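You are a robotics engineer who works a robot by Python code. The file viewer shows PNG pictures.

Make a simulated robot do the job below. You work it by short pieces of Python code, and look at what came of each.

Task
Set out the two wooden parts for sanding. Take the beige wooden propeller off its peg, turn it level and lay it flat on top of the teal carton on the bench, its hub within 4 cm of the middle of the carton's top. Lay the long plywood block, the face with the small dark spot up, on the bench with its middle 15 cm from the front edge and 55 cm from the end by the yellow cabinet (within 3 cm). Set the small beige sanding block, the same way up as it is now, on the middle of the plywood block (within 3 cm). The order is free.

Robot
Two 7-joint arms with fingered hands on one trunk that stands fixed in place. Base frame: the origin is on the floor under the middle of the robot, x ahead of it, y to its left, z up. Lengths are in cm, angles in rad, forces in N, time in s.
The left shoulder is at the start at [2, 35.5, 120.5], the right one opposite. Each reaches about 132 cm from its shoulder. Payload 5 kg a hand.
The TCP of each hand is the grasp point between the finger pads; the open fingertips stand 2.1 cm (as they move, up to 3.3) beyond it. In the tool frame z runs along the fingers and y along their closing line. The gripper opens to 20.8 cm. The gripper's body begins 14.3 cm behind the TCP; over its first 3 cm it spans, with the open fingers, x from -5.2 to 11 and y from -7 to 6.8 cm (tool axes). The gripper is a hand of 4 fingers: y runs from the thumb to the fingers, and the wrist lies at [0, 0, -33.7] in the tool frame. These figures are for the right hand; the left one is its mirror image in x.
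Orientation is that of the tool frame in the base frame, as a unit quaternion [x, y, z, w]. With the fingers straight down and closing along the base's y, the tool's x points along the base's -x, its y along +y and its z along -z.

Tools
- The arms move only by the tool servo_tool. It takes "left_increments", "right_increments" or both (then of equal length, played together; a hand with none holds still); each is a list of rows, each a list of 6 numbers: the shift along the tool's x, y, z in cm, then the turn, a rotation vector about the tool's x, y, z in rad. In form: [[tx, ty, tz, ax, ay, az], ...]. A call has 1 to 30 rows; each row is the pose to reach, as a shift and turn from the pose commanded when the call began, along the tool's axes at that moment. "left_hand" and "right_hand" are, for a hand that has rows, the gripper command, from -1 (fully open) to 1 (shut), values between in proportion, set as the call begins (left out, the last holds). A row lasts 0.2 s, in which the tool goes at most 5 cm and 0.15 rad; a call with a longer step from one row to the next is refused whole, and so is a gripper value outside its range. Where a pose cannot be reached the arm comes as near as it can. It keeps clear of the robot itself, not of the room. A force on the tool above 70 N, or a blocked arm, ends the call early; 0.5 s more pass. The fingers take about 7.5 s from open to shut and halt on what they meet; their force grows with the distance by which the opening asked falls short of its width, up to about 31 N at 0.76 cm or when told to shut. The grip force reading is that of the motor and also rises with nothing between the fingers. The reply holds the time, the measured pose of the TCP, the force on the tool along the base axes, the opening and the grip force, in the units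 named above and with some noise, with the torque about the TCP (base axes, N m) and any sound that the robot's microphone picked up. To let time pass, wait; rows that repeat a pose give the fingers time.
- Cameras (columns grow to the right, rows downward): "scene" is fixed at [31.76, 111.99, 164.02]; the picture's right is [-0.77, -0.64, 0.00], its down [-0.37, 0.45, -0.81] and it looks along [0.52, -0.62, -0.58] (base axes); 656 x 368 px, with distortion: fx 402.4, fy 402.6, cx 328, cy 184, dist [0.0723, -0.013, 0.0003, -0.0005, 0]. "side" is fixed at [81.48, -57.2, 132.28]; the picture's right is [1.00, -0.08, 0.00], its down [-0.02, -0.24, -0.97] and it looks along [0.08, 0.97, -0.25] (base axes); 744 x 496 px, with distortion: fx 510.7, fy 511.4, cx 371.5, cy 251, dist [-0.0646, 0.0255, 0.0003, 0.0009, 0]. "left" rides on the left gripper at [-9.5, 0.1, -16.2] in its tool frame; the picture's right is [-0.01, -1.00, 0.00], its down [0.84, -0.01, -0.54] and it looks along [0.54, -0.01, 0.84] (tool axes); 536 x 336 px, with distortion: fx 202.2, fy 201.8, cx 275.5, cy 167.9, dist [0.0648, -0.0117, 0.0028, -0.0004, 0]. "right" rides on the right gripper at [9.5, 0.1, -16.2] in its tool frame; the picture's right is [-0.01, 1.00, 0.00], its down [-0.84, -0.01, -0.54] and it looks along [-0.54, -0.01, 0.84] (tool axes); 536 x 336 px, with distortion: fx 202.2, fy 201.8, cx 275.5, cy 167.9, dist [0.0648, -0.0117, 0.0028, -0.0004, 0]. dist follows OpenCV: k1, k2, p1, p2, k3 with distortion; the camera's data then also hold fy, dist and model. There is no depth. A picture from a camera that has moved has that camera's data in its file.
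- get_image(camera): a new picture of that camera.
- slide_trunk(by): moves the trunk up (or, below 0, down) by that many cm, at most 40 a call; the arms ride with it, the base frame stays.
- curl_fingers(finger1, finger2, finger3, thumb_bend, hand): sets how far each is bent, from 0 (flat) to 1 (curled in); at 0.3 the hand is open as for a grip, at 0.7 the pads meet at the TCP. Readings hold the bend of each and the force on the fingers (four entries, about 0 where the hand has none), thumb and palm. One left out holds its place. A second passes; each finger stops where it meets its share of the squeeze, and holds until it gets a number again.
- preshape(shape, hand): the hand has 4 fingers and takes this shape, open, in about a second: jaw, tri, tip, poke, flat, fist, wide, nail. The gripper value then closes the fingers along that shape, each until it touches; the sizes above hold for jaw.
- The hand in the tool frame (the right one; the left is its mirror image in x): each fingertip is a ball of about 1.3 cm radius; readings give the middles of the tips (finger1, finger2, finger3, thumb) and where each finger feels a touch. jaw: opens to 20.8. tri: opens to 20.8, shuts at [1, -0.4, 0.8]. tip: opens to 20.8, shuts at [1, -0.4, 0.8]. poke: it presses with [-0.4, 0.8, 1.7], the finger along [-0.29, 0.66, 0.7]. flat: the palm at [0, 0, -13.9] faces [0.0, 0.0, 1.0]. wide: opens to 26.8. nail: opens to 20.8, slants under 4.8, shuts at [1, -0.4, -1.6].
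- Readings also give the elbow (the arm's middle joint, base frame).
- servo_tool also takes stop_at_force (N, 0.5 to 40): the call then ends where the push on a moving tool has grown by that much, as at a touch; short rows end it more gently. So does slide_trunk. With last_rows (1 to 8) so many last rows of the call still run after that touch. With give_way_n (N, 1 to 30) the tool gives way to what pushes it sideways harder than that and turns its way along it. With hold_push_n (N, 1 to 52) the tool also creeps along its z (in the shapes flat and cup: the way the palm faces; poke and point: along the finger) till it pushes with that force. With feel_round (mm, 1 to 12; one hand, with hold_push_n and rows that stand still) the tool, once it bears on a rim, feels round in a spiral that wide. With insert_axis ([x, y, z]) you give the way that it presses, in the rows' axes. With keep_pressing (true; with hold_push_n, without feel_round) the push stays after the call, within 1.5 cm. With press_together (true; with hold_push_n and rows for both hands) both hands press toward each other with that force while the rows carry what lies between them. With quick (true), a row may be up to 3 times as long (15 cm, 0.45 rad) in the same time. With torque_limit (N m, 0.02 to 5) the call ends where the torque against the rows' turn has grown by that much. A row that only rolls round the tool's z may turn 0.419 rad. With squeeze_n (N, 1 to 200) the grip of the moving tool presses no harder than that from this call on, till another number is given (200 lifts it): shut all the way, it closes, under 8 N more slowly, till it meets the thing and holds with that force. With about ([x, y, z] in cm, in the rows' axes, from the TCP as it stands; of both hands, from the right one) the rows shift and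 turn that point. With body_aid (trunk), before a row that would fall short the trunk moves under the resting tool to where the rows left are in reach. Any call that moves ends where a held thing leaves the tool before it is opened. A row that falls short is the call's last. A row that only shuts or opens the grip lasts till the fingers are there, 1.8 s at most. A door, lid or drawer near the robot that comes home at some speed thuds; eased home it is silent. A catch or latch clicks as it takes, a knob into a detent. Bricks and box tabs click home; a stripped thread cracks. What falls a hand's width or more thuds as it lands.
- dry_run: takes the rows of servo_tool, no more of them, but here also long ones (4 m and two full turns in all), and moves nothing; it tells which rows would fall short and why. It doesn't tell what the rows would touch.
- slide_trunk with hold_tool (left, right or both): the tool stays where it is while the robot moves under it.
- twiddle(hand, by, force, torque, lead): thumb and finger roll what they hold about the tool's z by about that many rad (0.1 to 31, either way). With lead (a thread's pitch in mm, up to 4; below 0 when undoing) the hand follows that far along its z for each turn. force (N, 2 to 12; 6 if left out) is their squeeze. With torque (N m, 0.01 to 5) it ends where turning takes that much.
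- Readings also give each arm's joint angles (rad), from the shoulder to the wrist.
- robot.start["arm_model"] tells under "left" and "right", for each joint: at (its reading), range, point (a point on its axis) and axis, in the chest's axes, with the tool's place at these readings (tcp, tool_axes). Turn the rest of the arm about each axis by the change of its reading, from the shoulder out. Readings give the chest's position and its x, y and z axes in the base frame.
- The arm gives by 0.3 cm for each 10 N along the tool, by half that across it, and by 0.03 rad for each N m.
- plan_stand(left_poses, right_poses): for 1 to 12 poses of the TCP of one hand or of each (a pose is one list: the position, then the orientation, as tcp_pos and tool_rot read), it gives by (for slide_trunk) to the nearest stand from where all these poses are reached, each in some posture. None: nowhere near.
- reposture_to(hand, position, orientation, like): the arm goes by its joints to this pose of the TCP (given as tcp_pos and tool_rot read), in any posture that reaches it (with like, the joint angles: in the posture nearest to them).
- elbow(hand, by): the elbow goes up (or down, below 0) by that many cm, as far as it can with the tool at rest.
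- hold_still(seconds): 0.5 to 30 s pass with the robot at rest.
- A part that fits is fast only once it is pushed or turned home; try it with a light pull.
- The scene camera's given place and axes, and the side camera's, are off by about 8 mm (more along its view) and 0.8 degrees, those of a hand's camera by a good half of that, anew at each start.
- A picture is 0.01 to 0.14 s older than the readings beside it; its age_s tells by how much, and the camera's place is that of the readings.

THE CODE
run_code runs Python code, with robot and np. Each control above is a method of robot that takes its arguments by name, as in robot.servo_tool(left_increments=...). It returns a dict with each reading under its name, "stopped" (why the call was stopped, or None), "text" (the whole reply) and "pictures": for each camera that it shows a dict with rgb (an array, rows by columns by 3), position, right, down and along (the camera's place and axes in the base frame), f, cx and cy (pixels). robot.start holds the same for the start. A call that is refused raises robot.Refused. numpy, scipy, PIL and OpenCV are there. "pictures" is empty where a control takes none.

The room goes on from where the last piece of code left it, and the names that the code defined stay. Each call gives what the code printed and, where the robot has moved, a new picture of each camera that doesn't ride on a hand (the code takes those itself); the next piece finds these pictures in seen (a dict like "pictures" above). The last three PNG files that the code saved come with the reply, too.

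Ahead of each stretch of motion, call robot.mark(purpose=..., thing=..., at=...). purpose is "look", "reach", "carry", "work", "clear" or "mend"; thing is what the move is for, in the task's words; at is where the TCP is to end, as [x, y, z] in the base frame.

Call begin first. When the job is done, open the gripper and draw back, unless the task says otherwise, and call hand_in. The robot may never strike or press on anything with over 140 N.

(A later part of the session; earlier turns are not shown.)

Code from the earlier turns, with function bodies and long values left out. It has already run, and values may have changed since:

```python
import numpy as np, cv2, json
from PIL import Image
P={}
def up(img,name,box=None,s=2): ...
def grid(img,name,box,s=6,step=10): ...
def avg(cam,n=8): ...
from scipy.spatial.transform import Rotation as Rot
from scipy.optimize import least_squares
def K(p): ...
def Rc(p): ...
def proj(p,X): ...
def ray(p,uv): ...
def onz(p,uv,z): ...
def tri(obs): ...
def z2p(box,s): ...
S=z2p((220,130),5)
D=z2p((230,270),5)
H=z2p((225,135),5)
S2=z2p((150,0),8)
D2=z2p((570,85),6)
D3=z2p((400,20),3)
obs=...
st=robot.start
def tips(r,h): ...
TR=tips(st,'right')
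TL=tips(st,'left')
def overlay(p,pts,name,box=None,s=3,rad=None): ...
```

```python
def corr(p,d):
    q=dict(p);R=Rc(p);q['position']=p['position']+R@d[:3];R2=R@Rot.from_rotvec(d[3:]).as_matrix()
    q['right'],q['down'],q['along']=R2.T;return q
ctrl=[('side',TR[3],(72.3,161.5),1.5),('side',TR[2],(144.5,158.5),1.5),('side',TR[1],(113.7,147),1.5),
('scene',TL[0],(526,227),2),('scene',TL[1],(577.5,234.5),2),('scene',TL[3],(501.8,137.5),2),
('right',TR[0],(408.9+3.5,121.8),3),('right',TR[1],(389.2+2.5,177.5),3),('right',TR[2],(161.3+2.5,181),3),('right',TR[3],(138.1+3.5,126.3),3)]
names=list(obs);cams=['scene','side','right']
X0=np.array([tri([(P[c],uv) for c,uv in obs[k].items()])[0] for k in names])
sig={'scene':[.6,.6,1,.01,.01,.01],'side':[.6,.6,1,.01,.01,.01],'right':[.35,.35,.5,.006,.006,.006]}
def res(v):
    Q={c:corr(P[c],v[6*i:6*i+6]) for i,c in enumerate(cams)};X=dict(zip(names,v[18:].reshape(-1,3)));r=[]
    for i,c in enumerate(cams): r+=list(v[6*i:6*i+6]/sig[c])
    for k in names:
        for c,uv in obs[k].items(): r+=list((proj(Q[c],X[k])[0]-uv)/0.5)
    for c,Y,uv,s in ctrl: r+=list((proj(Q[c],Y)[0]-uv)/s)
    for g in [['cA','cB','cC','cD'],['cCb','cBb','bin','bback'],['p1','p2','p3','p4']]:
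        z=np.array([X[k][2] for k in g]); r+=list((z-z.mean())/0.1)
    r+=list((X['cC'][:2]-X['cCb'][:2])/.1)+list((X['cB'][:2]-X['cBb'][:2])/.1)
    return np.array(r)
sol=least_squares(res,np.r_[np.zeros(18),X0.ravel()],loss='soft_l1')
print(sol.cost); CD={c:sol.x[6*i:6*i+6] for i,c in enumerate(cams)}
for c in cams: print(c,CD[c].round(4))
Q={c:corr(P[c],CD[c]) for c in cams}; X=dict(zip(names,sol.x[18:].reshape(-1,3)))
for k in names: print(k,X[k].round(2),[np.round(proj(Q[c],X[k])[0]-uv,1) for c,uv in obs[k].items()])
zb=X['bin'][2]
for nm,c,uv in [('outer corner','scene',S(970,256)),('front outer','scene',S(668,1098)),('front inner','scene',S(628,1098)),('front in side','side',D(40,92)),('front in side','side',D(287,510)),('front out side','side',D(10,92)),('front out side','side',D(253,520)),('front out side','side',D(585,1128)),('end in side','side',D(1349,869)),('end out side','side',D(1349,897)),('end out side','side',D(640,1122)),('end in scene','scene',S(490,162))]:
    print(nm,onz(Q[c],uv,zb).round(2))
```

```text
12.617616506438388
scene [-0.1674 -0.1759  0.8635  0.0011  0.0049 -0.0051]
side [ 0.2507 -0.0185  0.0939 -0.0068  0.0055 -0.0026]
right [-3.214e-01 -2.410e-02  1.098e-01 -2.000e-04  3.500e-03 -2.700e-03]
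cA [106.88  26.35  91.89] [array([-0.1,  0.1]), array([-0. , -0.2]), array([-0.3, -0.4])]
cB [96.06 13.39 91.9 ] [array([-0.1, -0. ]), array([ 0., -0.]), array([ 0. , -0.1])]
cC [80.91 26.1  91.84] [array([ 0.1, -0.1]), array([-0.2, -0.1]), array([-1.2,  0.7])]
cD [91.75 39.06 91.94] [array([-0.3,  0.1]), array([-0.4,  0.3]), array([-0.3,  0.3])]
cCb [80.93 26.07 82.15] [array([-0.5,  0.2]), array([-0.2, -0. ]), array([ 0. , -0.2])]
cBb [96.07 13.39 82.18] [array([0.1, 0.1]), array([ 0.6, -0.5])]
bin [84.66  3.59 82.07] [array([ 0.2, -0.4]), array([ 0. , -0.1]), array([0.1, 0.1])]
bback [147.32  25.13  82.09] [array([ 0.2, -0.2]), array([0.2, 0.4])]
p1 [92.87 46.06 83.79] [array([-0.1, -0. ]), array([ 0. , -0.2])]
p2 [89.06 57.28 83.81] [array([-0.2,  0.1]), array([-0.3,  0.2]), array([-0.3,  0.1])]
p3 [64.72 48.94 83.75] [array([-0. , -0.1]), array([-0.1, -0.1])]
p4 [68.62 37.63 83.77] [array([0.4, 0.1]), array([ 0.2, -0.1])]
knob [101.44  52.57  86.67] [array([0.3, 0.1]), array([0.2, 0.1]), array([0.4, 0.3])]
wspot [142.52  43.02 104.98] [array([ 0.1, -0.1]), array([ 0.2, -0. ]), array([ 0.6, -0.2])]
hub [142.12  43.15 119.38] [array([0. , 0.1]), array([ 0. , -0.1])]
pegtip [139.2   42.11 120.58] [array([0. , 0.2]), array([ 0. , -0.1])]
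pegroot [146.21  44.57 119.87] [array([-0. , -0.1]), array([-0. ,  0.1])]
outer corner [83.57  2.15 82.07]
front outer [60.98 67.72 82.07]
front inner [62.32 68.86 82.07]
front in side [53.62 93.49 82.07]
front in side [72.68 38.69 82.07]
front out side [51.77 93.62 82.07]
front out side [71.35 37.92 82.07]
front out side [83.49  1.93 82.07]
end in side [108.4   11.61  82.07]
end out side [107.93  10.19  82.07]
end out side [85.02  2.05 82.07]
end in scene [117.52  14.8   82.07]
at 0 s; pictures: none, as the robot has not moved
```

```python
ang=np.radians(19.0);U=np.array([np.cos(ang),np.sin(ang),0]);V=np.array([-np.sin(ang),np.cos(ang),0]);Z=np.array([0,0,1.]);O=np.array([83.65,1.8,0])
B=np.array([U,V,Z]).T
def toB(x): return (np.array(x)-O)@B
def frB(b): return O+np.array(b,float)@B.T
for k in names: print(k,toB(X[k]).round(2))
def rect(p,z,ur=(-10,70),vr=(-5,100),s=8):
    us=np.arange(ur[1],ur[0],-1/s);vs=np.arange(vr[1],vr[0],-1/s)
    vv,uu=np.meshgrid(vs,us);W=frB(np.c_[uu.ravel(),vv.ravel(),np.full(uu.size,z)])
    uv=proj(p,W).astype(np.float32).reshape(*uu.shape,2)
    a=cv2.remap(p['rgb'],uv[...,0],uv[...,1],cv2.INTER_CUBIC)
    for u in range(int(np.ceil(ur[0]/5))*5,int(ur[1]),5):
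        for v in range(int(np.ceil(vr[0]/5))*5,int(vr[1]),5):
            c=(int((vr[1]-v)*s),int((ur[1]-u)*s)); cv2.circle(a,c,1,(255,0,255),-1)
            if u%10==0 and v%10==0: cv2.putText(a,f'{u},{v}',(c[0]+2,c[1]-2),cv2.FONT_HERSHEY_SIMPLEX,0.35,(255,255,255),1)
    return a
Image.fromarray(rect(Q['scene'],82.1)).save('a.png');Image.fromarray(rect(Q['side'],82.1)).save('b.png');Image.fromarray(rect(Q['right'],82.1)).save('c.png')
```

```text
cA [29.95 15.66 91.89]
cB [15.51  6.92 91.9 ]
cC [ 5.32 23.86 91.84]
cD [19.79 32.59 91.94]
cCb [ 5.33 23.83 82.15]
cBb [15.52  6.92 82.18]
bin [ 1.53  1.36 82.07]
bback [67.79  1.33 82.09]
p1 [23.13 38.84 83.79]
p2 [23.18 50.7  83.81]
p3 [-2.55 50.73 83.75]
p4 [-2.55 38.77 83.77]
knob [33.35 42.21 86.67]
wspot [ 69.08  19.81 104.98]
hub [ 68.75  20.06 119.38]
pegtip [ 65.65  20.03 120.58]
pegroot [ 73.08  20.08 119.87]
at 0 s; pictures: a.png, b.png, c.png
```

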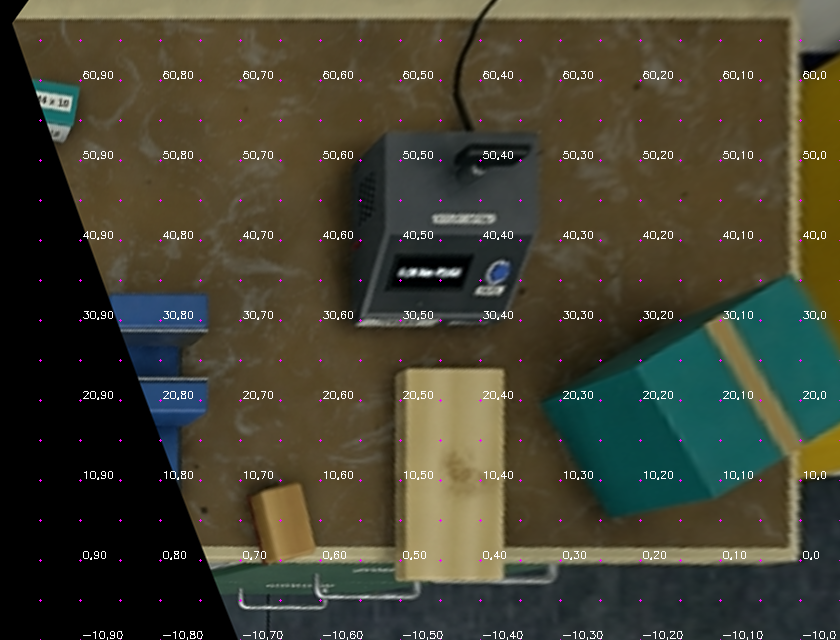

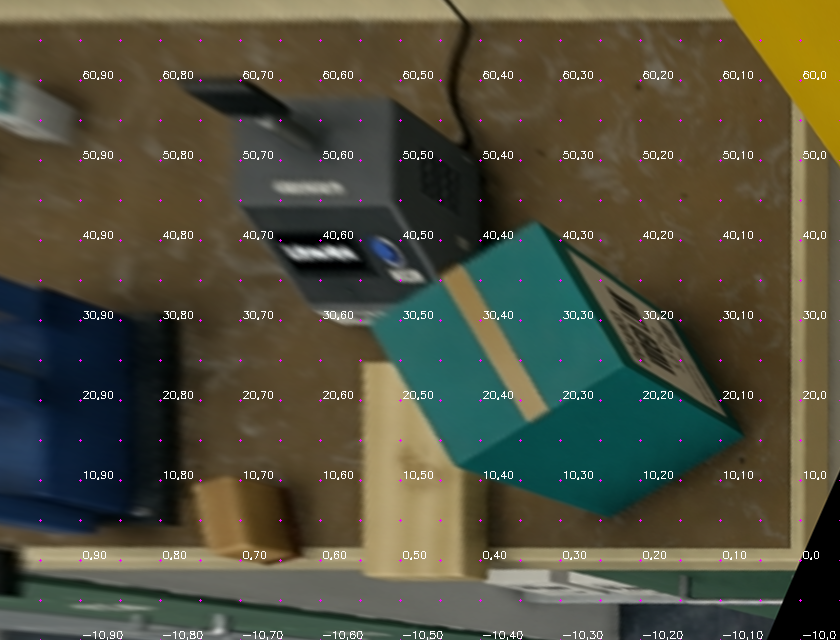

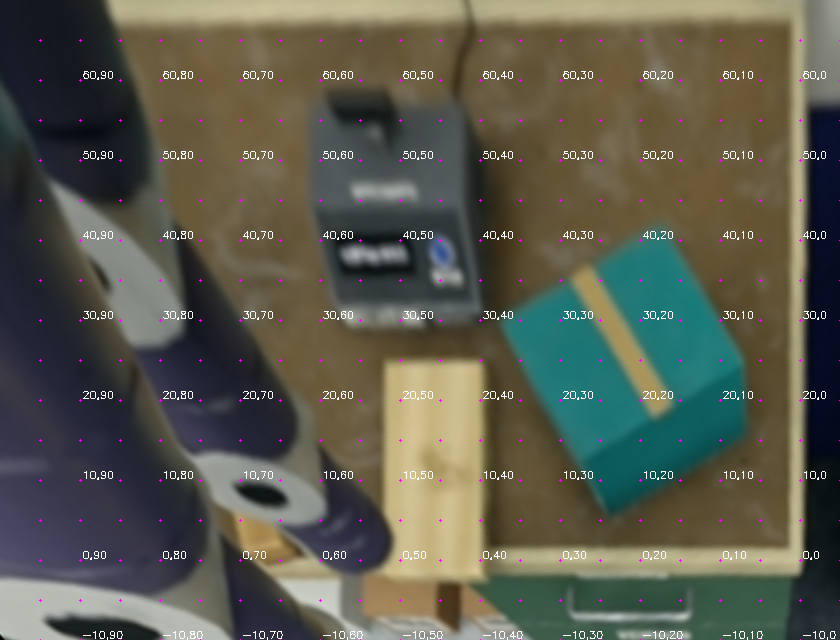

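```python
for nm,a,b in [('uh vl',S(523,903),D(293,212)),('ul vl',S(705,921),D(143,245)),('ul vh',S(700,1005),D(103,218)),('uh vh',S(508,990),D(248,185))]:
    x,e=tri([(Q['scene'],a),(Q['side'],b)]);print(nm,toB(x).round(2),e)
for nm,c,uv in [('b uh vh','scene',S(503,1030)),('b ul vh','scene',S(697,1052)),('b ul vl','side',D(143,298)),('b uh vl','side',D(296,258)),('b ul vh','side',D(102,270))]:
    print(nm,toB(onz(Q[c],uv,82.1)).round(2))
def quat(zax,yax):
    z=np.array(zax,float);z/=np.linalg.norm(z);y=np.array(yax,float);y=y-z*(y@z);y/=np.linalg.norm(y);return Rot.from_matrix(np.array([np.cross(y,z),y,z]).T).as_quat()
hub=X['hub']
for y in [V,-V]:
    for du in [0,-5,-10]:
        try:
            r=robot.plan_stand(left_poses=[list(map(float,np.r_[hub+du*U,quat(U,y)]))]);print(y.round(2),du,r['text'])
        except robot.Refused as e: print(e)
```

```text
uh vl [ 8.94 64.42 84.66] [array([0., 0.]), array([ 0., -0.])]
ul vl [ 0.78 62.41 84.87] [array([-0.3, -0.2]), array([-0.3,  0.1])]
ul vh [-0.32 66.71 84.89] [array([-0.2, -0.1]), array([-0.2,  0.1])]
uh vh [ 7.81 69.01 84.71] [array([0.3, 0.2]), array([ 0.3, -0.1])]
b uh vh [ 8.02 69.27 82.1 ]
b ul vh [-0.52 67.14 82.1 ]
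b ul vl [ 0.71 62.44 82.1 ]
b uh vl [ 9.01 64.51 82.1 ]
b ul vh [-0.47 66.79 82.1 ]
[-0.33  0.95  0.  ] 0 by: None
[-0.33  0.95  0.  ] -5 by: None
[-0.33  0.95  0.  ] -10 by: None
[ 0.33 -0.95 -0.  ] 0 by: None
[ 0.33 -0.95 -0.  ] -5 by: None
[ 0.33 -0.95 -0.  ] -10 by: None
at 0 s; pictures: scene, side
```

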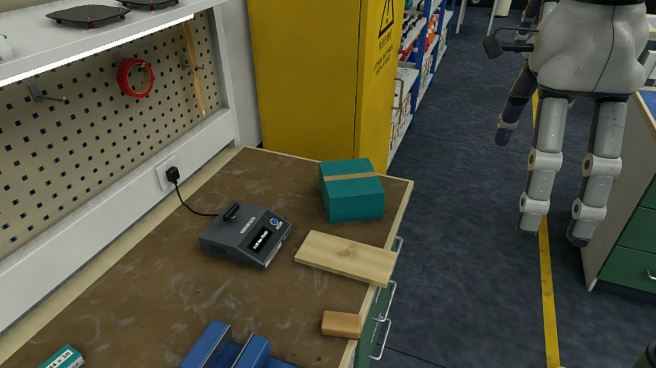

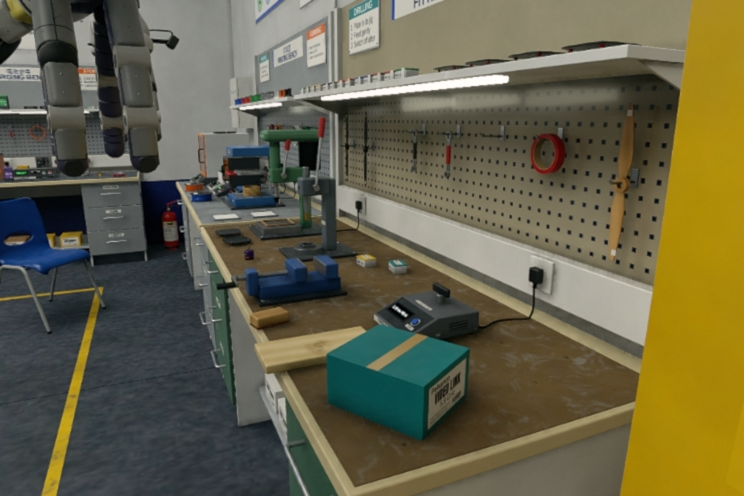

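```python
import time
def ps(pos,q,h='left'):
    try:
        r=robot.plan_stand(**{h+'_poses':[list(map(float,np.r_[pos,q]))]});return r['text']
    except robot.Refused as e: return 'REF '+str(e)
t=time.time()
for z in [120,105,90]:
    for x in [120,128,132,136,142,150]:
        print(z,x,ps([x,40,z],quat([1,0.03,0],[0,1,0])),round(time.time()-t,1))
```

```text
120 120 by: 0.0 0.2
120 128 by: 0.0 0.4
120 132 by: None 0.6
120 136 by: None 0.8
120 142 by: None 1.0
120 150 by: None 1.2
105 120 by: -10.0 1.4
105 128 by: -10.0 1.5
105 132 by: None 1.7
105 136 by: None 1.9
105 142 by: None 2.1
105 150 by: None 2.2
90 120 by: -50.0 2.4
90 128 by: -50.0 2.6
90 132 by: -50.0 2.9
90 136 by: None 3.1
90 142 by: None 3.3
90 150 by: None 3.4
at 0 s; pictures: scene, side
```

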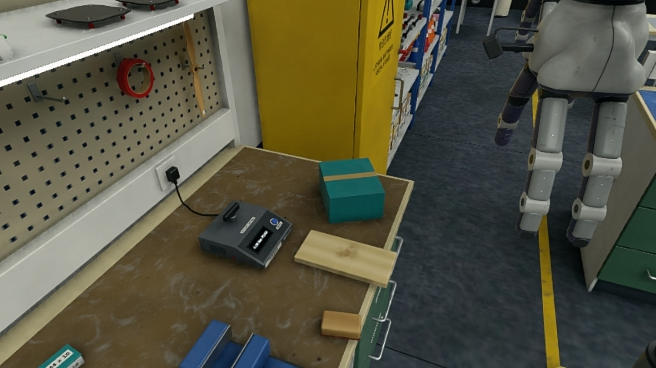

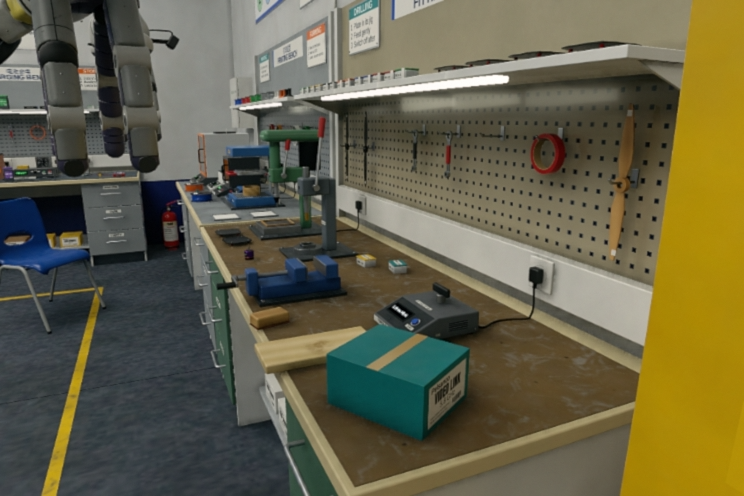

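```python
def maxreach(z,zax,y=40,lo=100,hi=170,yax=[0,1,0],h='left'):
    out=[]
    for x in np.arange(124,156,3):
        t=ps([x,y,z],quat(zax,yax),h); out.append(t[4:])
    return out
print(np.arange(124,156,3))
for z in [135,120,110,100]:
    for pit in [-0.2,0,0.2,0.4]:
        print(z,pit,maxreach(z,[np.cos(pit),0.05,np.sin(pit)],43))
```

```text
[124 127 130 133 136 139 142 145 148 151 154]
135 -0.2 ['0.0', 'None', 'None', 'None', 'None', 'None', 'None', 'None', 'None', 'None', 'None']
135 0 ['0.0', '0.0', 'None', 'None', 'None', 'None', 'None', 'None', 'None', 'None', 'None']
135 0.2 ['0.0', '0.0', 'None', 'None', 'None', 'None', 'None', 'None', 'None', 'None', 'None']
135 0.4 ['0.0', 'None', 'None', 'None', 'None', 'None', 'None', 'None', 'None', 'None', 'None']
120 -0.2 ['0.0', '0.0', 'None', 'None', 'None', 'None', 'None', 'None', 'None', 'None', 'None']
120 0 ['0.0', '0.0', 'None', 'None', 'None', 'None', 'None', 'None', 'None', 'None', 'None']
120 0.2 ['0.0', '0.0', 'None', 'None', 'None', 'None', 'None', 'None', 'None', 'None', 'None']
120 0.4 ['-10.0', '-30.0', 'None', 'None', 'None', 'None', 'None', 'None', 'None', 'None', 'None']
110 -0.2 ['0.0', '0.0', 'None', 'None', 'None', 'None', 'None', 'None', 'None', 'None', 'None']
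110 0 ['0.0', '0.0', 'None', 'None', 'None', 'None', 'None', 'None', 'None', 'None', 'None']
110 0.2 ['-20.0', '-20.0', '-40.0', 'None', 'None', 'None', 'None', 'None', 'None', 'None', 'None']
110 0.4 ['-40.0', '-50.0', '-50.0', 'None', 'None', 'None', 'None', 'None', 'None', 'None', 'None']
100 -0.2 ['-10.0', '-10.0', 'None', 'None', 'None', 'None', 'None', 'None', 'None', 'None', 'None']
100 0 ['-30.0', '-30.0', '-40.0', 'None', 'None', 'None', 'None', 'None', 'None', 'None', 'None']
100 0.2 ['-50.0', '-50.0', '-50.0', '-50.0', 'None', 'None', 'None', 'None', 'None', 'None', 'None']
100 0.4 ['-50.0', '-50.0', '-50.0', 'None', 'None', 'None', 'None', 'None', 'None', 'None', 'None']
at 0 s; pictures: scene, side
```

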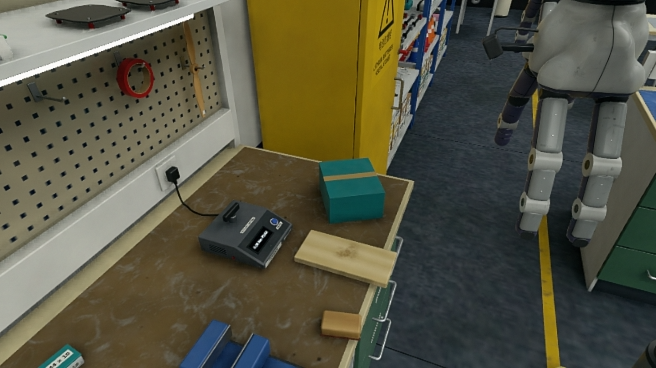

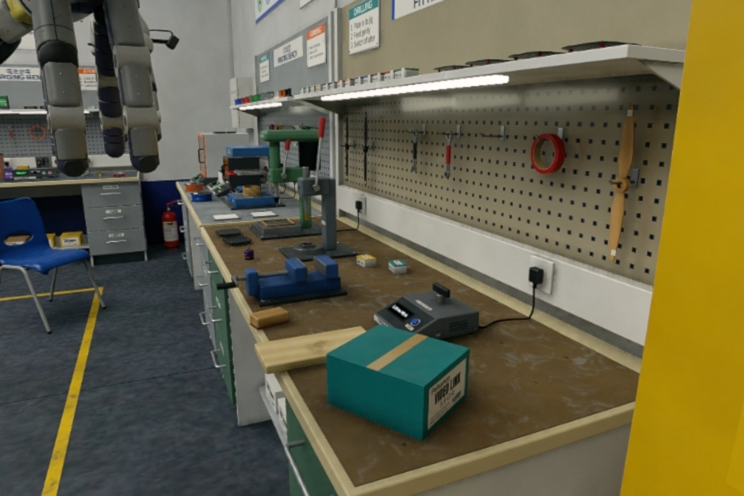

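```python
def rows_to(p0,q0,poses):
    R0=Rot.from_quat(q0)
    return [list(map(float,np.r_[R0.inv().apply(np.array(p)-p0),(R0.inv()*Rot.from_quat(q)).as_rotvec()])) for p,q in poses]
p0=np.array(st['left_tcp_pos']);q0=st['left_tool_rot']
for y in [[0,1,0],[0,-1,0]]:
  for tgt in [hub,hub-[6,0,0],hub-[10,0,0]]:
    q=quat([1,0.055,0],y)
    r=robot.dry_run(left_increments=rows_to(p0,q0,[([90,45,125],q),(tgt,q)]));print(y,tgt.round(1),r['text'],'\n')
```

```text
[0, 1, 0] [142.1  43.2 119.4] left hand would fall short: row 1, 2 (row 1: joint 1, 5 at its end (1 is at the shoulder); short by 2.4 cm and 0.105 rad; no clear posture reaches the last pose from here; with body_aid the robot looks for a place from which the rows are in reach)
left fingertips at the last pose, as now bent (base frame): [[142.3, 55.0, 122.4], [142.3, 54.9, 116.6], [143.6, 31.6, 116.7], [143.6, 31.6, 122.5]] 

[0, 1, 0] [136.1  43.2 119.4] left hand would fall short: row 1, 2 (row 1: joint 1, 5 at its end (1 is at the shoulder); short by 2.4 cm and 0.105 rad; no clear posture reaches the last pose from here; with body_aid the robot looks for a place from which the rows are in reach)
left fingertips at the last pose, as now bent (base frame): [[136.3, 54.9, 122.4], [136.3, 54.9, 116.6], [137.6, 31.6, 116.7], [137.6, 31.6, 122.5]] 

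[0, 1, 0] [132.1  43.2 119.4] left hand would fall short: row 1, 2 (row 1: joint 1, 5 at its end (1 is at the shoulder); short by 2.4 cm and 0.105 rad; another posture of the arm reaches the last pose; with body_aid the robot looks for a place from which the rows are in reach)
left fingertips at the last pose, as now bent (base frame): [[132.3, 54.9, 122.4], [132.3, 54.9, 116.6], [133.6, 31.6, 116.7], [133.6, 31.6, 122.5]] 

[0, -1, 0] [142.1  43.2 119.4] left hand would fall short: row 2 (row 2: joint 1, 2 at its end (1 is at the shoulder); short by 24.1 cm and 0.0 rad; no clear posture reaches the last pose from here; with body_aid the robot looks for a place from which the rows are in reach)
left fingertips at the last pose, as now bent (base frame): [[143.6, 31.6, 116.7], [143.6, 31.6, 122.5], [142.3, 55.0, 122.4], [142.3, 54.9, 116.6]] 

[0, -1, 0] [136.1  43.2 119.4] left hand would fall short: row 2 (row 2: joint 1, 2 at its end (1 is at the shoulder); short by 18.3 cm and 0.0 rad; no clear posture reaches the last pose from here; with body_aid the robot looks for a place from which the rows are in reach)
left fingertips at the last pose, as now bent (base frame): [[137.6, 31.6, 116.7], [137.6, 31.6, 122.5], [136.3, 54.9, 122.4], [136.3, 54.9, 116.6]] 

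[0, -1, 0] [132.1  43.2 119.4] left hand would fall short: row 2 (row 2: joint 1, 2 at its end (1 is at the shoulder); short by 14.4 cm and 0.0 rad; another posture of the arm reaches the last pose; with body_aid the robot looks for a place from which the rows are in reach)
left fingertips at the last pose, as now bent (base frame): [[133.6, 31.6, 116.7], [133.6, 31.6, 122.5], [132.3, 54.9, 122.4], [132.3, 54.9, 116.6]]
at 0 s; pictures: scene, side
```

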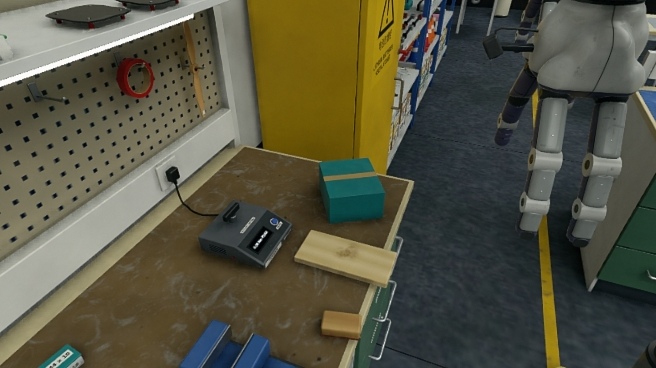

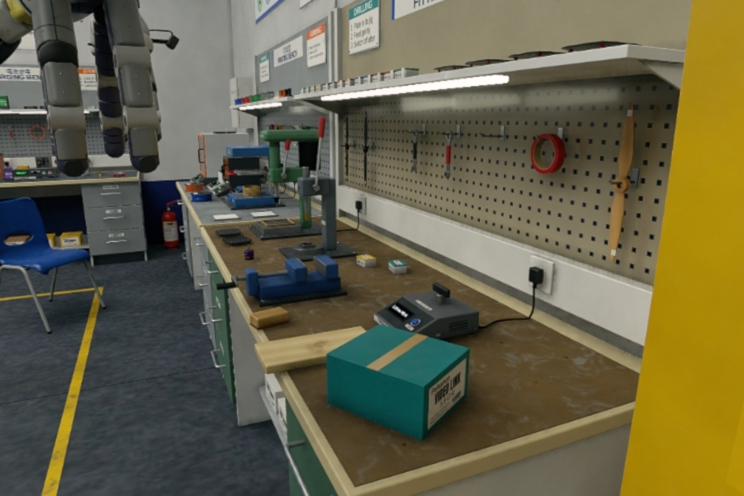

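```python
def bis(z,zax,y=35.5,lo=110,hi=165,n=7):
    last=None
    for i in range(n):
        m=(lo+hi)/2;t=ps([m,y,z],quat(zax,[0,1,0]))
        if 'None' in t: hi=m
        else: lo=m;last=t
    return round(lo,1),last
for z in [124,120.5,110.5,100.5,90.5,80.5,70.5,62,50]:
    print(z,bis(z,[1,0,0]))
def dr(tgt,q):
    return robot.dry_run(left_increments=rows_to(p0,q0,[(tgt,q)]))['text'].split('\n')[0]
for z,pit in [(119.4,0),(119.4,0.15),(112,0.1),(112,0.2),(105,0.1),(105,0.2),(105,0.3)]:
    for x in [133,135,137,139,141]:
        t=dr([x,43,z],quat([np.cos(pit),0.055,np.sin(pit)],[0,1,0]));print(z,pit,x,t[t.find('rad;')+4:t.find('; with body')])
```

```text
124 (128.9, 'by: 0.0')
120.5 (128.9, 'by: 0.0')
110.5 (129.3, 'by: -20.0')
100.5 (131.9, 'by: -50.0')
90.5 (134.9, 'by: -50.0')
80.5 (136.6, 'by: -50.0')
70.5 (137.1, 'by: -50.0')
62 (137.1, 'by: -50.0')
50 (134.9, 'by: -50.0')
119.4 0 133  another posture of the arm reaches the last pose
119.4 0 135  no clear posture reaches the last pose from here
119.4 0 137  no clear posture reaches the last pose from here
119.4 0 139  no clear posture reaches the last pose from here
119.4 0 141  no clear posture reaches the last pose from here
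119.4 0.15 133  another posture of the arm reaches the last pose
119.4 0.15 135  no clear posture reaches the last pose from here
119.4 0.15 137  no clear posture reaches the last pose from here
119.4 0.15 139  no clear posture reaches the last pose from here
119.4 0.15 141  no clear posture reaches the last pose from here
112 0.1 133  another posture of the arm reaches the last pose
112 0.1 135  no clear posture reaches the last pose from here
112 0.1 137  no clear posture reaches the last pose from here
112 0.1 139  no clear posture reaches the last pose from here
112 0.1 141  no clear posture reaches the last pose from here
112 0.2 133  the last pose is in reach with the trunk moved by -10.0 cm
112 0.2 135  no clear posture reaches the last pose from here
112 0.2 137  no clear posture reaches the last pose from here
112 0.2 139  no clear posture reaches the last pose from here
112 0.2 141  no clear posture reaches the last pose from here
105 0.1 133  the last pose is in reach with the trunk moved by -10.0 cm
105 0.1 135  the last pose is in reach with the trunk moved by -30.0 cm
105 0.1 137  no clear posture reaches the last pose from here
105 0.1 139  no clear posture reaches the last pose from here
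105 0.1 141  no clear posture reaches the last pose from here
105 0.2 133  the last pose is in reach with the trunk moved by -15.0 cm
105 0.2 135  the last pose is in reach with the trunk moved by -30.0 cm
105 0.2 137  the last pose is in reach with the trunk moved by -50.0 cm
105 0.2 139  no clear posture reaches the last pose from here
105 0.2 141  no clear posture reaches the last pose from here
105 0.3 133  the last pose is in reach with the trunk moved by -20.0 cm
105 0.3 135  the last pose is in reach with the trunk moved by -35.0 cm
105 0.3 137  the last pose is in reach with the trunk moved by -50.0 cm
105 0.3 139  no clear posture reaches the last pose from here
105 0.3 141  no clear posture reaches the last pose from here
at 0 s; pictures: scene, side
```

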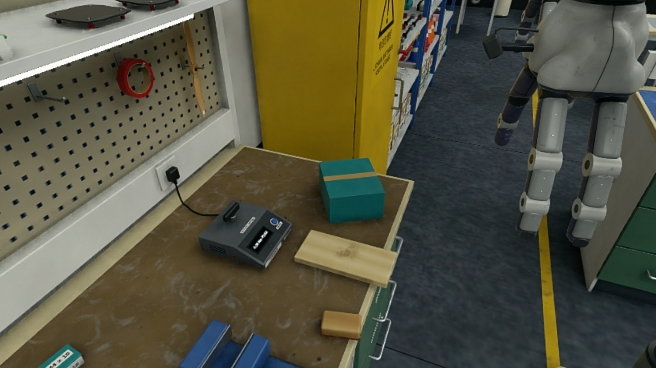

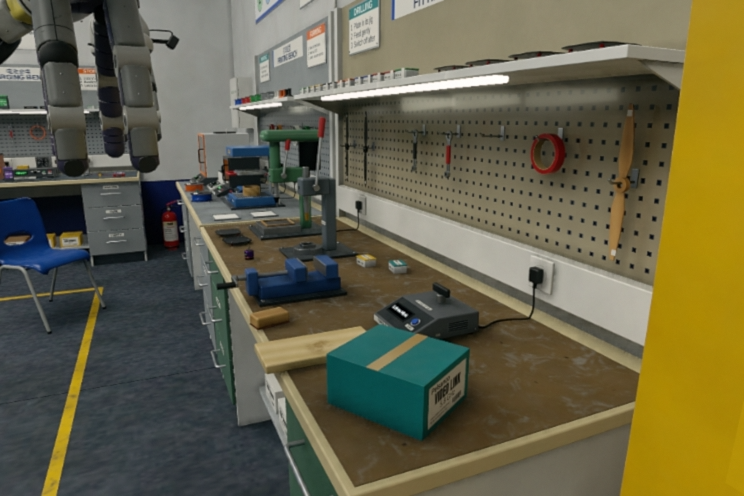

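```python
import re
AM=robot.start['arm_model']
def fk(h,q,full=False):
    m=AM[h];T=np.eye(4);pts=[]
    for i in range(7):
        a=np.array(m['axis'][i]);a=a/np.linalg.norm(a);p=np.array(m['point'][i])
        pts.append(T[:3,:3]@p+T[:3,3])
        R=Rot.from_rotvec(a*(q[i]-m['at'][i])).as_matrix();Ti=np.eye(4);Ti[:3,:3]=R;Ti[:3,3]=p-R@p;T=T@Ti
    pos=T[:3,:3]@np.array(m['tcp'])+T[:3,3];R=T[:3,:3]@np.array(m['tool_axes']).T
    return (pos,R,np.array(pts)) if full else (pos,R)
from scipy.optimize import minimize
best=None
for i in range(10):
    rg=np.array(AM['left']['range']);x0=rg[:,0]+np.random.rand(7)*(rg[:,1]-rg[:,0])
    s=minimize(lambda q:np.linalg.norm(fk('left',q)[0]+[0,0,120.59]-hub),x0,bounds=rg)
    if best is None or s.fun<best.fun: best=s
print('short by',best.fun,best.x.round(2))
def byof(x,z):
    t=dr([x,35.5,z],quat([1,0,0],[0,1,0]))
    m=re.search(r'moved by (-?[\d.]+)',t)
    return float(m.group(1)) if m else (0 if ('another posture' in t or 'fall short' not in t) else None)
for by in [0,-10,-20,-30,-40,-45,-50,-55,-59]:
    lo,hi=130,170;l=None
    for i in range(7):
        m=(lo+hi)/2;b=byof(m,120.5+by)
        if b is None or b<by: hi=m
        else: lo=m;l=b
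    print(by,round(lo,1),l)
```

```text
short by 8.351980140354577 [ 1.57  0.13 -1.68  0.15 -0.   -0.08  1.25]
0 134.1 0
-10 134.1 -10.0
-20 134.7 -20.0
-30 136.2 -30.0
-40 138.8 -40.0
-45 140.3 -45.0
-50 142.2 -50.0
-55 144.4 -55.0
-59 144.4 -55.0
at 0 s; pictures: scene, side
```

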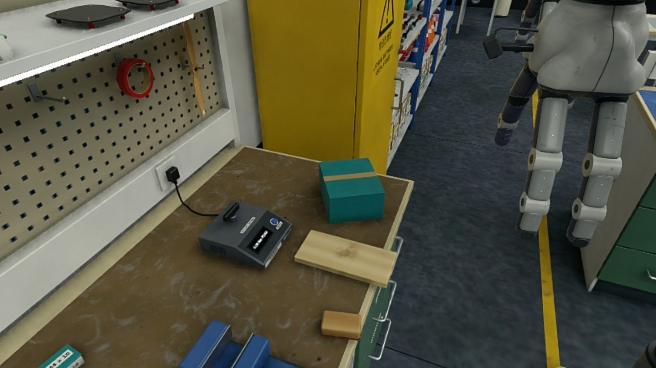

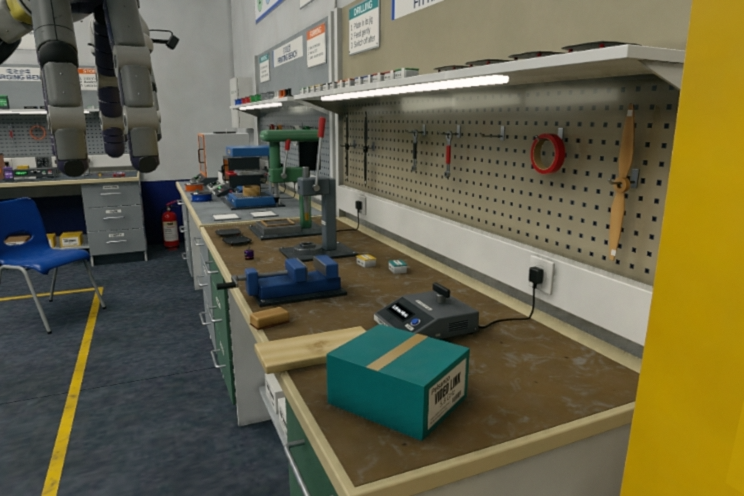

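```python
for y in [[0,1,0],[0,-1,0],[0,0,1],[0,0,-1]]:
  for via in [[70,50,105],[80,70,110],[75,30,100]]:
    q=quat([1,0.055,0],y); qm=(Rot.from_quat(q0)*Rot.from_rotvec(0.3*(Rot.from_quat(q0).inv()*Rot.from_quat(q)).as_rotvec())).as_quat()
    r=robot.dry_run(left_increments=rows_to(p0,q0,[(via,qm),([115,45,110],q),([130,42.5,119.4],q),(hub,q)]));print(y,via,r['text'].split('\n')[0][:200])
# pegboard holes in side view
def onu(p,uv,u):
    d=ray(p,uv);t=(u-toB(p['position'])[0])/(d@U);return toB(p['position']+t*d)
for xy in [(594,132),(579,245),(564,362),(549,475),(534,586),(519,696),(505,803),(489,911),(475,1013),(461,1114),(465,358),(451,466),(436,575),(423,681),(384,990)]:
    print(onu(Q['side'],D2(*xy),73.3).round(2))
```

```text
[0, 1, 0] [70, 50, 105] left hand would fall short: row 2, 3, 4 (row 2: joint 1, 5 at its end (1 is at the shoulder); short by 10.3 cm and 0.262 rad; no clear posture reaches the last pose from here; with body_aid the robot 
[0, 1, 0] [80, 70, 110] left hand would fall short: row 2, 3, 4 (row 2: joint 1, 5 at its end (1 is at the shoulder); short by 9.6 cm and 0.262 rad; no clear posture reaches the last pose from here; with body_aid the robot l
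[0, 1, 0] [75, 30, 100] left hand would fall short: row 2, 3, 4 (row 2: joint 1, 5 at its end (1 is at the shoulder); short by 9.8 cm and 0.262 rad; no clear posture reaches the last pose from here; with body_aid the robot l
[0, -1, 0] [70, 50, 105] left hand would fall short: row 2, 3, 4 (row 2: joint 1, 2 at its end (1 is at the shoulder); short by 1.5 cm and 0.052 rad; no clear posture reaches the last pose from here; with body_aid the robot l
[0, -1, 0] [80, 70, 110] left hand would fall short: row 2, 3, 4 (row 2: joint 1 at its end (1 is at the shoulder); short by 15.9 cm and 0.733 rad; no clear posture reaches the last pose from here; with body_aid the robot loo
[0, -1, 0] [75, 30, 100] left hand would fall short: row 2, 3, 4 (row 2: joint 1, 2 at its end (1 is at the shoulder); short by 1.8 cm and 0.087 rad; no clear posture reaches the last pose from here; with body_aid the robot l
[0, 0, 1] [70, 50, 105] left hand would fall short: row 2, 3, 4 (row 2: joint 2, 5 at its end (1 is at the shoulder); short by 9.3 cm and 0.349 rad; no clear posture reaches the last pose from here; with body_aid the robot l
[0, 0, 1] [80, 70, 110] left hand would fall short: row 2, 3, 4 (row 2: joint 2, 5 at its end (1 is at the shoulder); short by 9.3 cm and 0.367 rad; no clear posture reaches the last pose from here; with body_aid the robot l
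[0, 0, 1] [75, 30, 100] left hand would fall short: row 1, 2, 3, 4 (row 1: joint 1, 2 at its end (1 is at the shoulder); short by 1.1 cm and 0.017 rad; no clear posture reaches the last pose from here; with body_aid the robo
[0, 0, -1] [70, 50, 105] left hand would fall short: row 2, 3, 4 (row 2: joint 1, 5 at its end (1 is at the shoulder); short by 12.6 cm and 0.367 rad; no clear posture reaches the last pose from here; with body_aid the robot 
[0, 0, -1] [80, 70, 110] left hand would fall short: row 2, 3, 4 (row 2: joint 1, 2 at its end (1 is at the shoulder); short by 1.4 cm and 0.035 rad; no clear posture reaches the last pose from here; with body_aid the robot l
[0, 0, -1] [75, 30, 100] left hand would fall short: row 2, 3, 4 (row 2: joint 1, 5 at its end (1 is at the shoulder); short by 12.2 cm and 0.384 rad; no clear posture reaches the last pose from here; with body_aid the robot 
[ 73.3   14.38 135.26]
[ 73.3   14.39 131.65]
[ 73.3   14.38 127.87]
[ 73.3   14.38 124.15]
[ 73.3   14.38 120.44]
[ 73.3   14.38 116.7 ]
[ 73.3   14.35 113.01]
[ 73.3   14.38 109.21]
[ 73.3   14.36 105.56]
[ 73.3   14.34 101.9 ]
[ 73.3   18.16 127.8 ]
[ 73.3   18.17 124.13]
[ 73.3   18.22 120.37]
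[ 73.3   18.19 116.66]
[ 73.3   18.12 105.5 ]
at 0 s; pictures: scene, side
```

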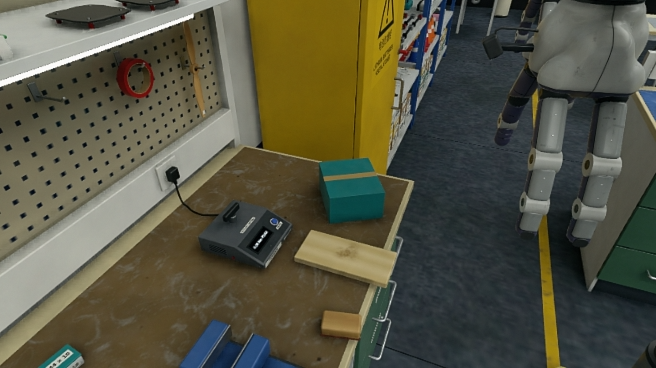

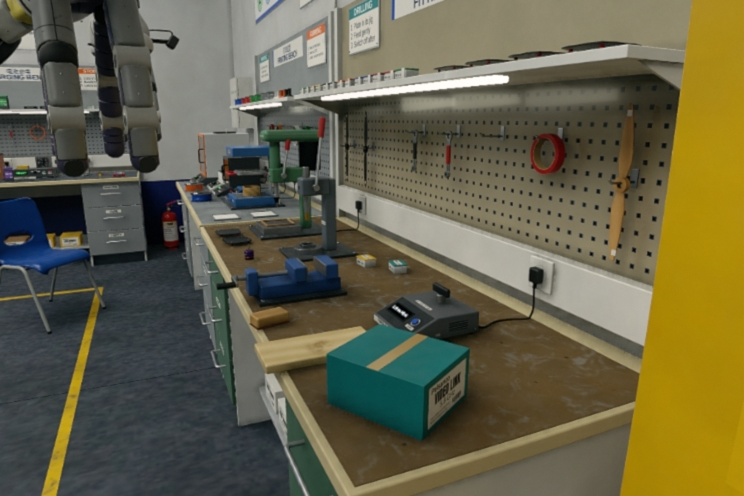

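```python
for c in ['scene','side']:
    P[c]=avg(c,16);Q[c]=corr(P[c],CD[c])
def rectu(p,u,vr=(-10,60),zr=(90,150),s=12):
    vs=np.arange(vr[1],vr[0],-1/s);zs=np.arange(zr[1],zr[0],-1/s)
    vv,zz=np.meshgrid(vs,zs);W=frB(np.c_[np.full(vv.size,u),vv.ravel(),zz.ravel()])
    uv=proj(p,W).astype(np.float32).reshape(*vv.shape,2)
    a=cv2.remap(p['rgb'],uv[...,0],uv[...,1],cv2.INTER_CUBIC)
    for z in range(int(np.ceil(zr[0]/5))*5,int(zr[1]),5):
        for v in range(int(np.ceil(vr[0]/5))*5,int(vr[1]),5):
            c=(int((vr[1]-v)*s),int((zr[1]-z)*s)); cv2.circle(a,c,1,(255,0,255),-1)
            if z%10==0 and v%10==0: cv2.putText(a,f'{v},{z}',(c[0]+2,c[1]-2),cv2.FONT_HERSHEY_SIMPLEX,0.35,(255,255,255),1)
    return a
Image.fromarray(np.hstack([rectu(Q['scene'],69.3,s=10),rectu(Q['side'],69.3,s=10)])).save('a.png')
print('prop tips',onu(Q['side'],D2(367,110),69.3).round(2),onu(Q['side'],D2(250,1056),69.3).round(2),onu(Q['scene'],S2(428,940),69.3).round(2))
print('post/pegboard seam',onu(Q['scene'],S2(578,855),73.3).round(2),onu(Q['scene'],S2(455,85),73.3).round(2))
x,e=tri([(Q['scene'],S2(642,878)),(Q['right'],H(75,850))]);print('post front/trunking corner',toB(x).round(2),e)
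def onv(p,uv,v):
    d=ray(p,uv);t=(v-toB(p['position'])[1])/(d@V);return toB(p['position']+t*d)
for v in [2,2.5,3,3.5,4]: print(v,onv(Q['scene'],S2(638,868),v).round(2),onv(Q['scene'],S2(505,58),v).round(2))
x,e=tri([(Q['scene'],(193,15.5)),(Q['side'],D3(325,177))]);print('lamp end',toB(x).round(2),e)
grid(P['side']['rgb'],'b.png',(600,162,645,200),22,5)
grid(P['scene']['rgb'],'c.png',(172,48,212,82),24,5)
```

```text
prop tips [ 69.3   19.98 135.93] [ 69.3   20.18 102.95] [ 69.3   20.37 103.21]
post/pegboard seam [73.3   4.04 99.41] [ 73.3    3.64 132.38]
post front/trunking corner [70.1   3.94 98.96] [array([-0.2, -0.4]), array([ 0.1, -0.4])]
2 [71.58  2.   98.2 ] [ 71.9   2.  133.2]
2.5 [71.22  2.5  98.47] [ 71.54   2.5  133.33]
3 [70.87  3.   98.75] [ 71.18   3.   133.46]
3.5 [70.51  3.5  99.02] [ 70.83   3.5  133.58]
4 [70.15  4.   99.3 ] [ 70.47   4.   133.71]
lamp end [ 52.05  37.8  140.47] [array([-0.4, -2.2]), array([-0.6,  2.2])]
at 0 s; pictures: a.png, b.png, c.png
```

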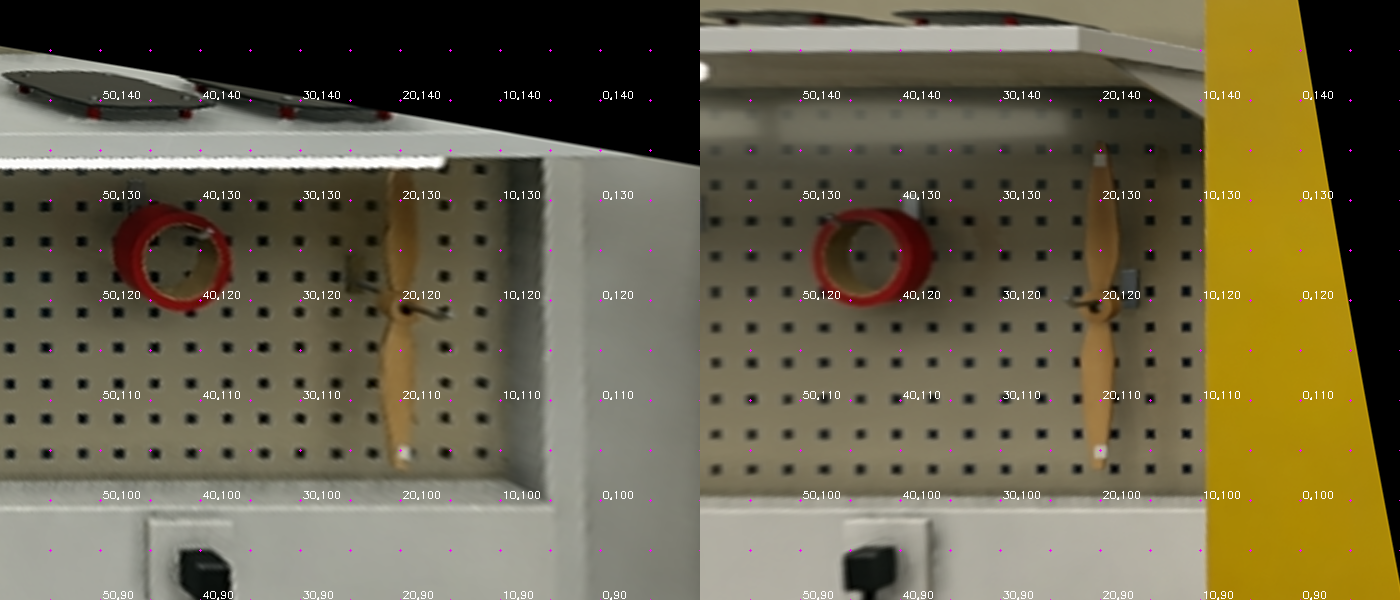

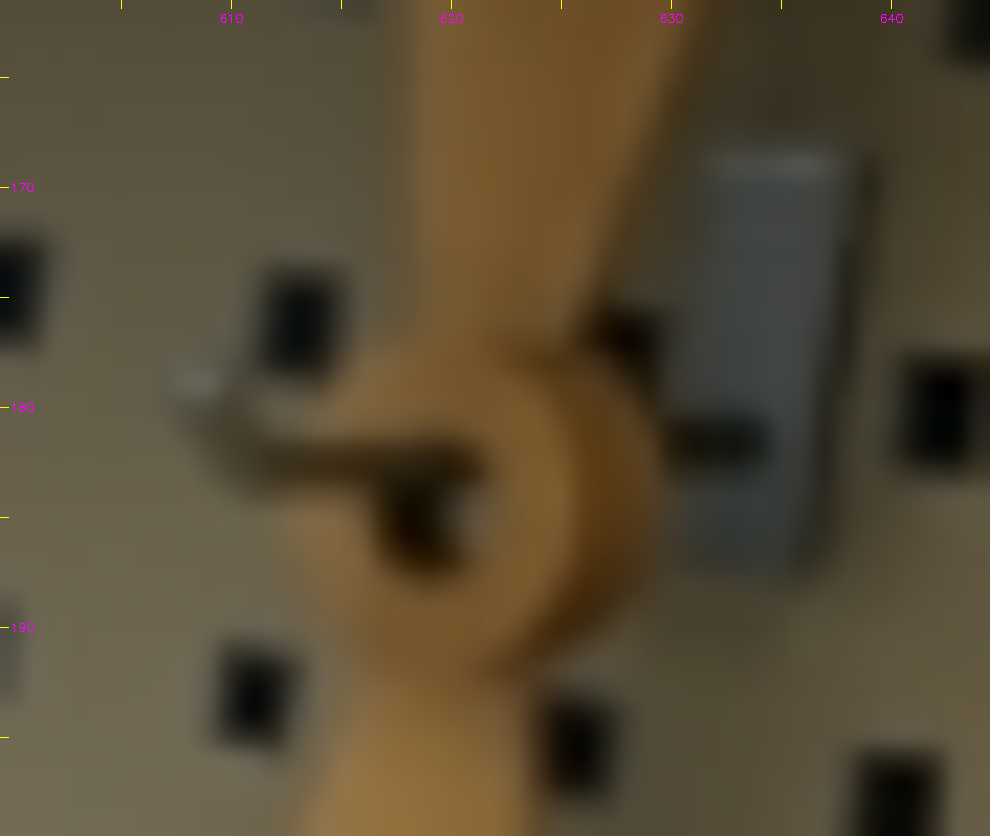

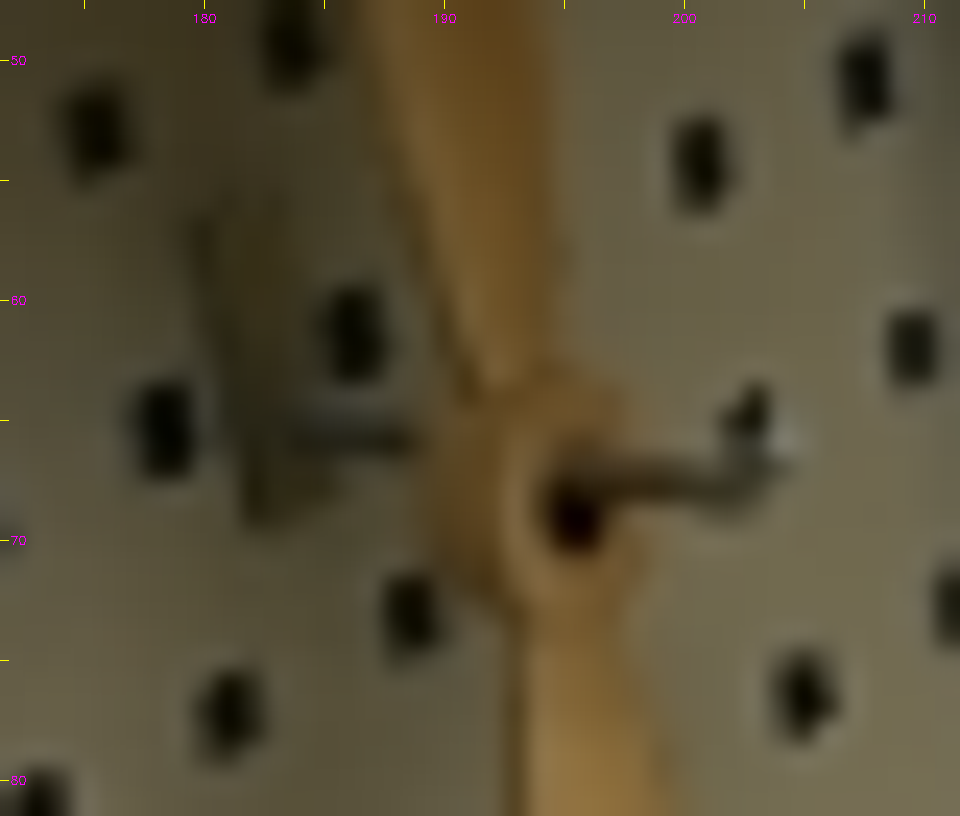

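```python
D4=z2p((600,162),22);S4=z2p((172,48),24)
for nm,xy in [('root',(745,440)),('mid',(380,463)),('midtop',(380,440)),('midbot',(380,486)),('bend',(255,468)),('tip',(197,385)),('hubc',(433,507)),('hubtop',(440,338)),('hubbot',(420,682)),('holetop',(430,435)),('holebot',(425,578)),('platebot',(740,572)),('hubback',(433+78,505))]:
    print(nm,onv(Q['side'],D4(*xy),20.05).round(2))
for nm,xy in [('root',(295,437)),('bend',(735,490)),('tip',(778,440)),('hubc',(573,500)),('hubback',(573-75,490))]:
    print(nm,onv(Q['scene'],S4(*xy),20.05).round(2))
# drawer handle near the plywood
x,e=tri([(Q['scene'],S(880,770)),(Q['right'],H(527,50))]);print('handle',toB(x).round(1),e)
x,e=tri([(Q['scene'],S(825,950)),(Q['right'],H(527,50))]);print('handle',toB(x).round(1),e)
x,e=tri([(Q['scene'],S(912,545)),(Q['right'],H(347,93))]);print('handle top',toB(x).round(1),e)
print('edge bottom',onv(Q['side'],D(1349,960),0).round(1))
grid(P['side']['rgb'],'a.png',(170,240,400,496),4)
grid(P['side']['rgb'],'b.png',(470,110,530,150),16,5)
grid(P['scene']['rgb'],'c.png',(20,75,80,115),16,5)
```

```text
root [ 72.95  20.05 119.93]
mid [ 67.98  20.05 119.91]
midtop [ 67.94  20.05 120.13]
midbot [ 68.02  20.05 119.69]
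bend [ 66.32  20.05 119.93]
tip [ 65.43  20.05 120.74]
hubc [ 68.76  20.05 119.46]
hubtop [ 68.59  20.05 121.06]
hubbot [ 68.87  20.05 117.79]
holetop [ 68.61  20.05 120.15]
holebot [ 68.77  20.05 118.79]
platebot [ 73.11  20.05 118.65]
hubback [ 69.82  20.05 119.43]
root [ 72.92  20.05 119.73]
bend [ 66.26  20.05 120.  ]
tip [ 65.46  20.05 120.75]
hubc [ 68.78  20.05 119.51]
hubback [ 69.92  20.05 119.48]
handle [-1.7 34.2 67. ] [array([-3.7, -3. ]), array([ 1.5, -3.1])]
handle [ 1.2 38.7 55.8] [array([-8.4, -7.4]), array([ 3.3, -6.4])]
handle top [ 0.7 19.  72.5] [array([-5.2, -4.7]), array([ 2.2, -5.1])]
edge bottom [25.9 -0.  79.7]
at 0 s; pictures: a.png, b.png, c.png
```

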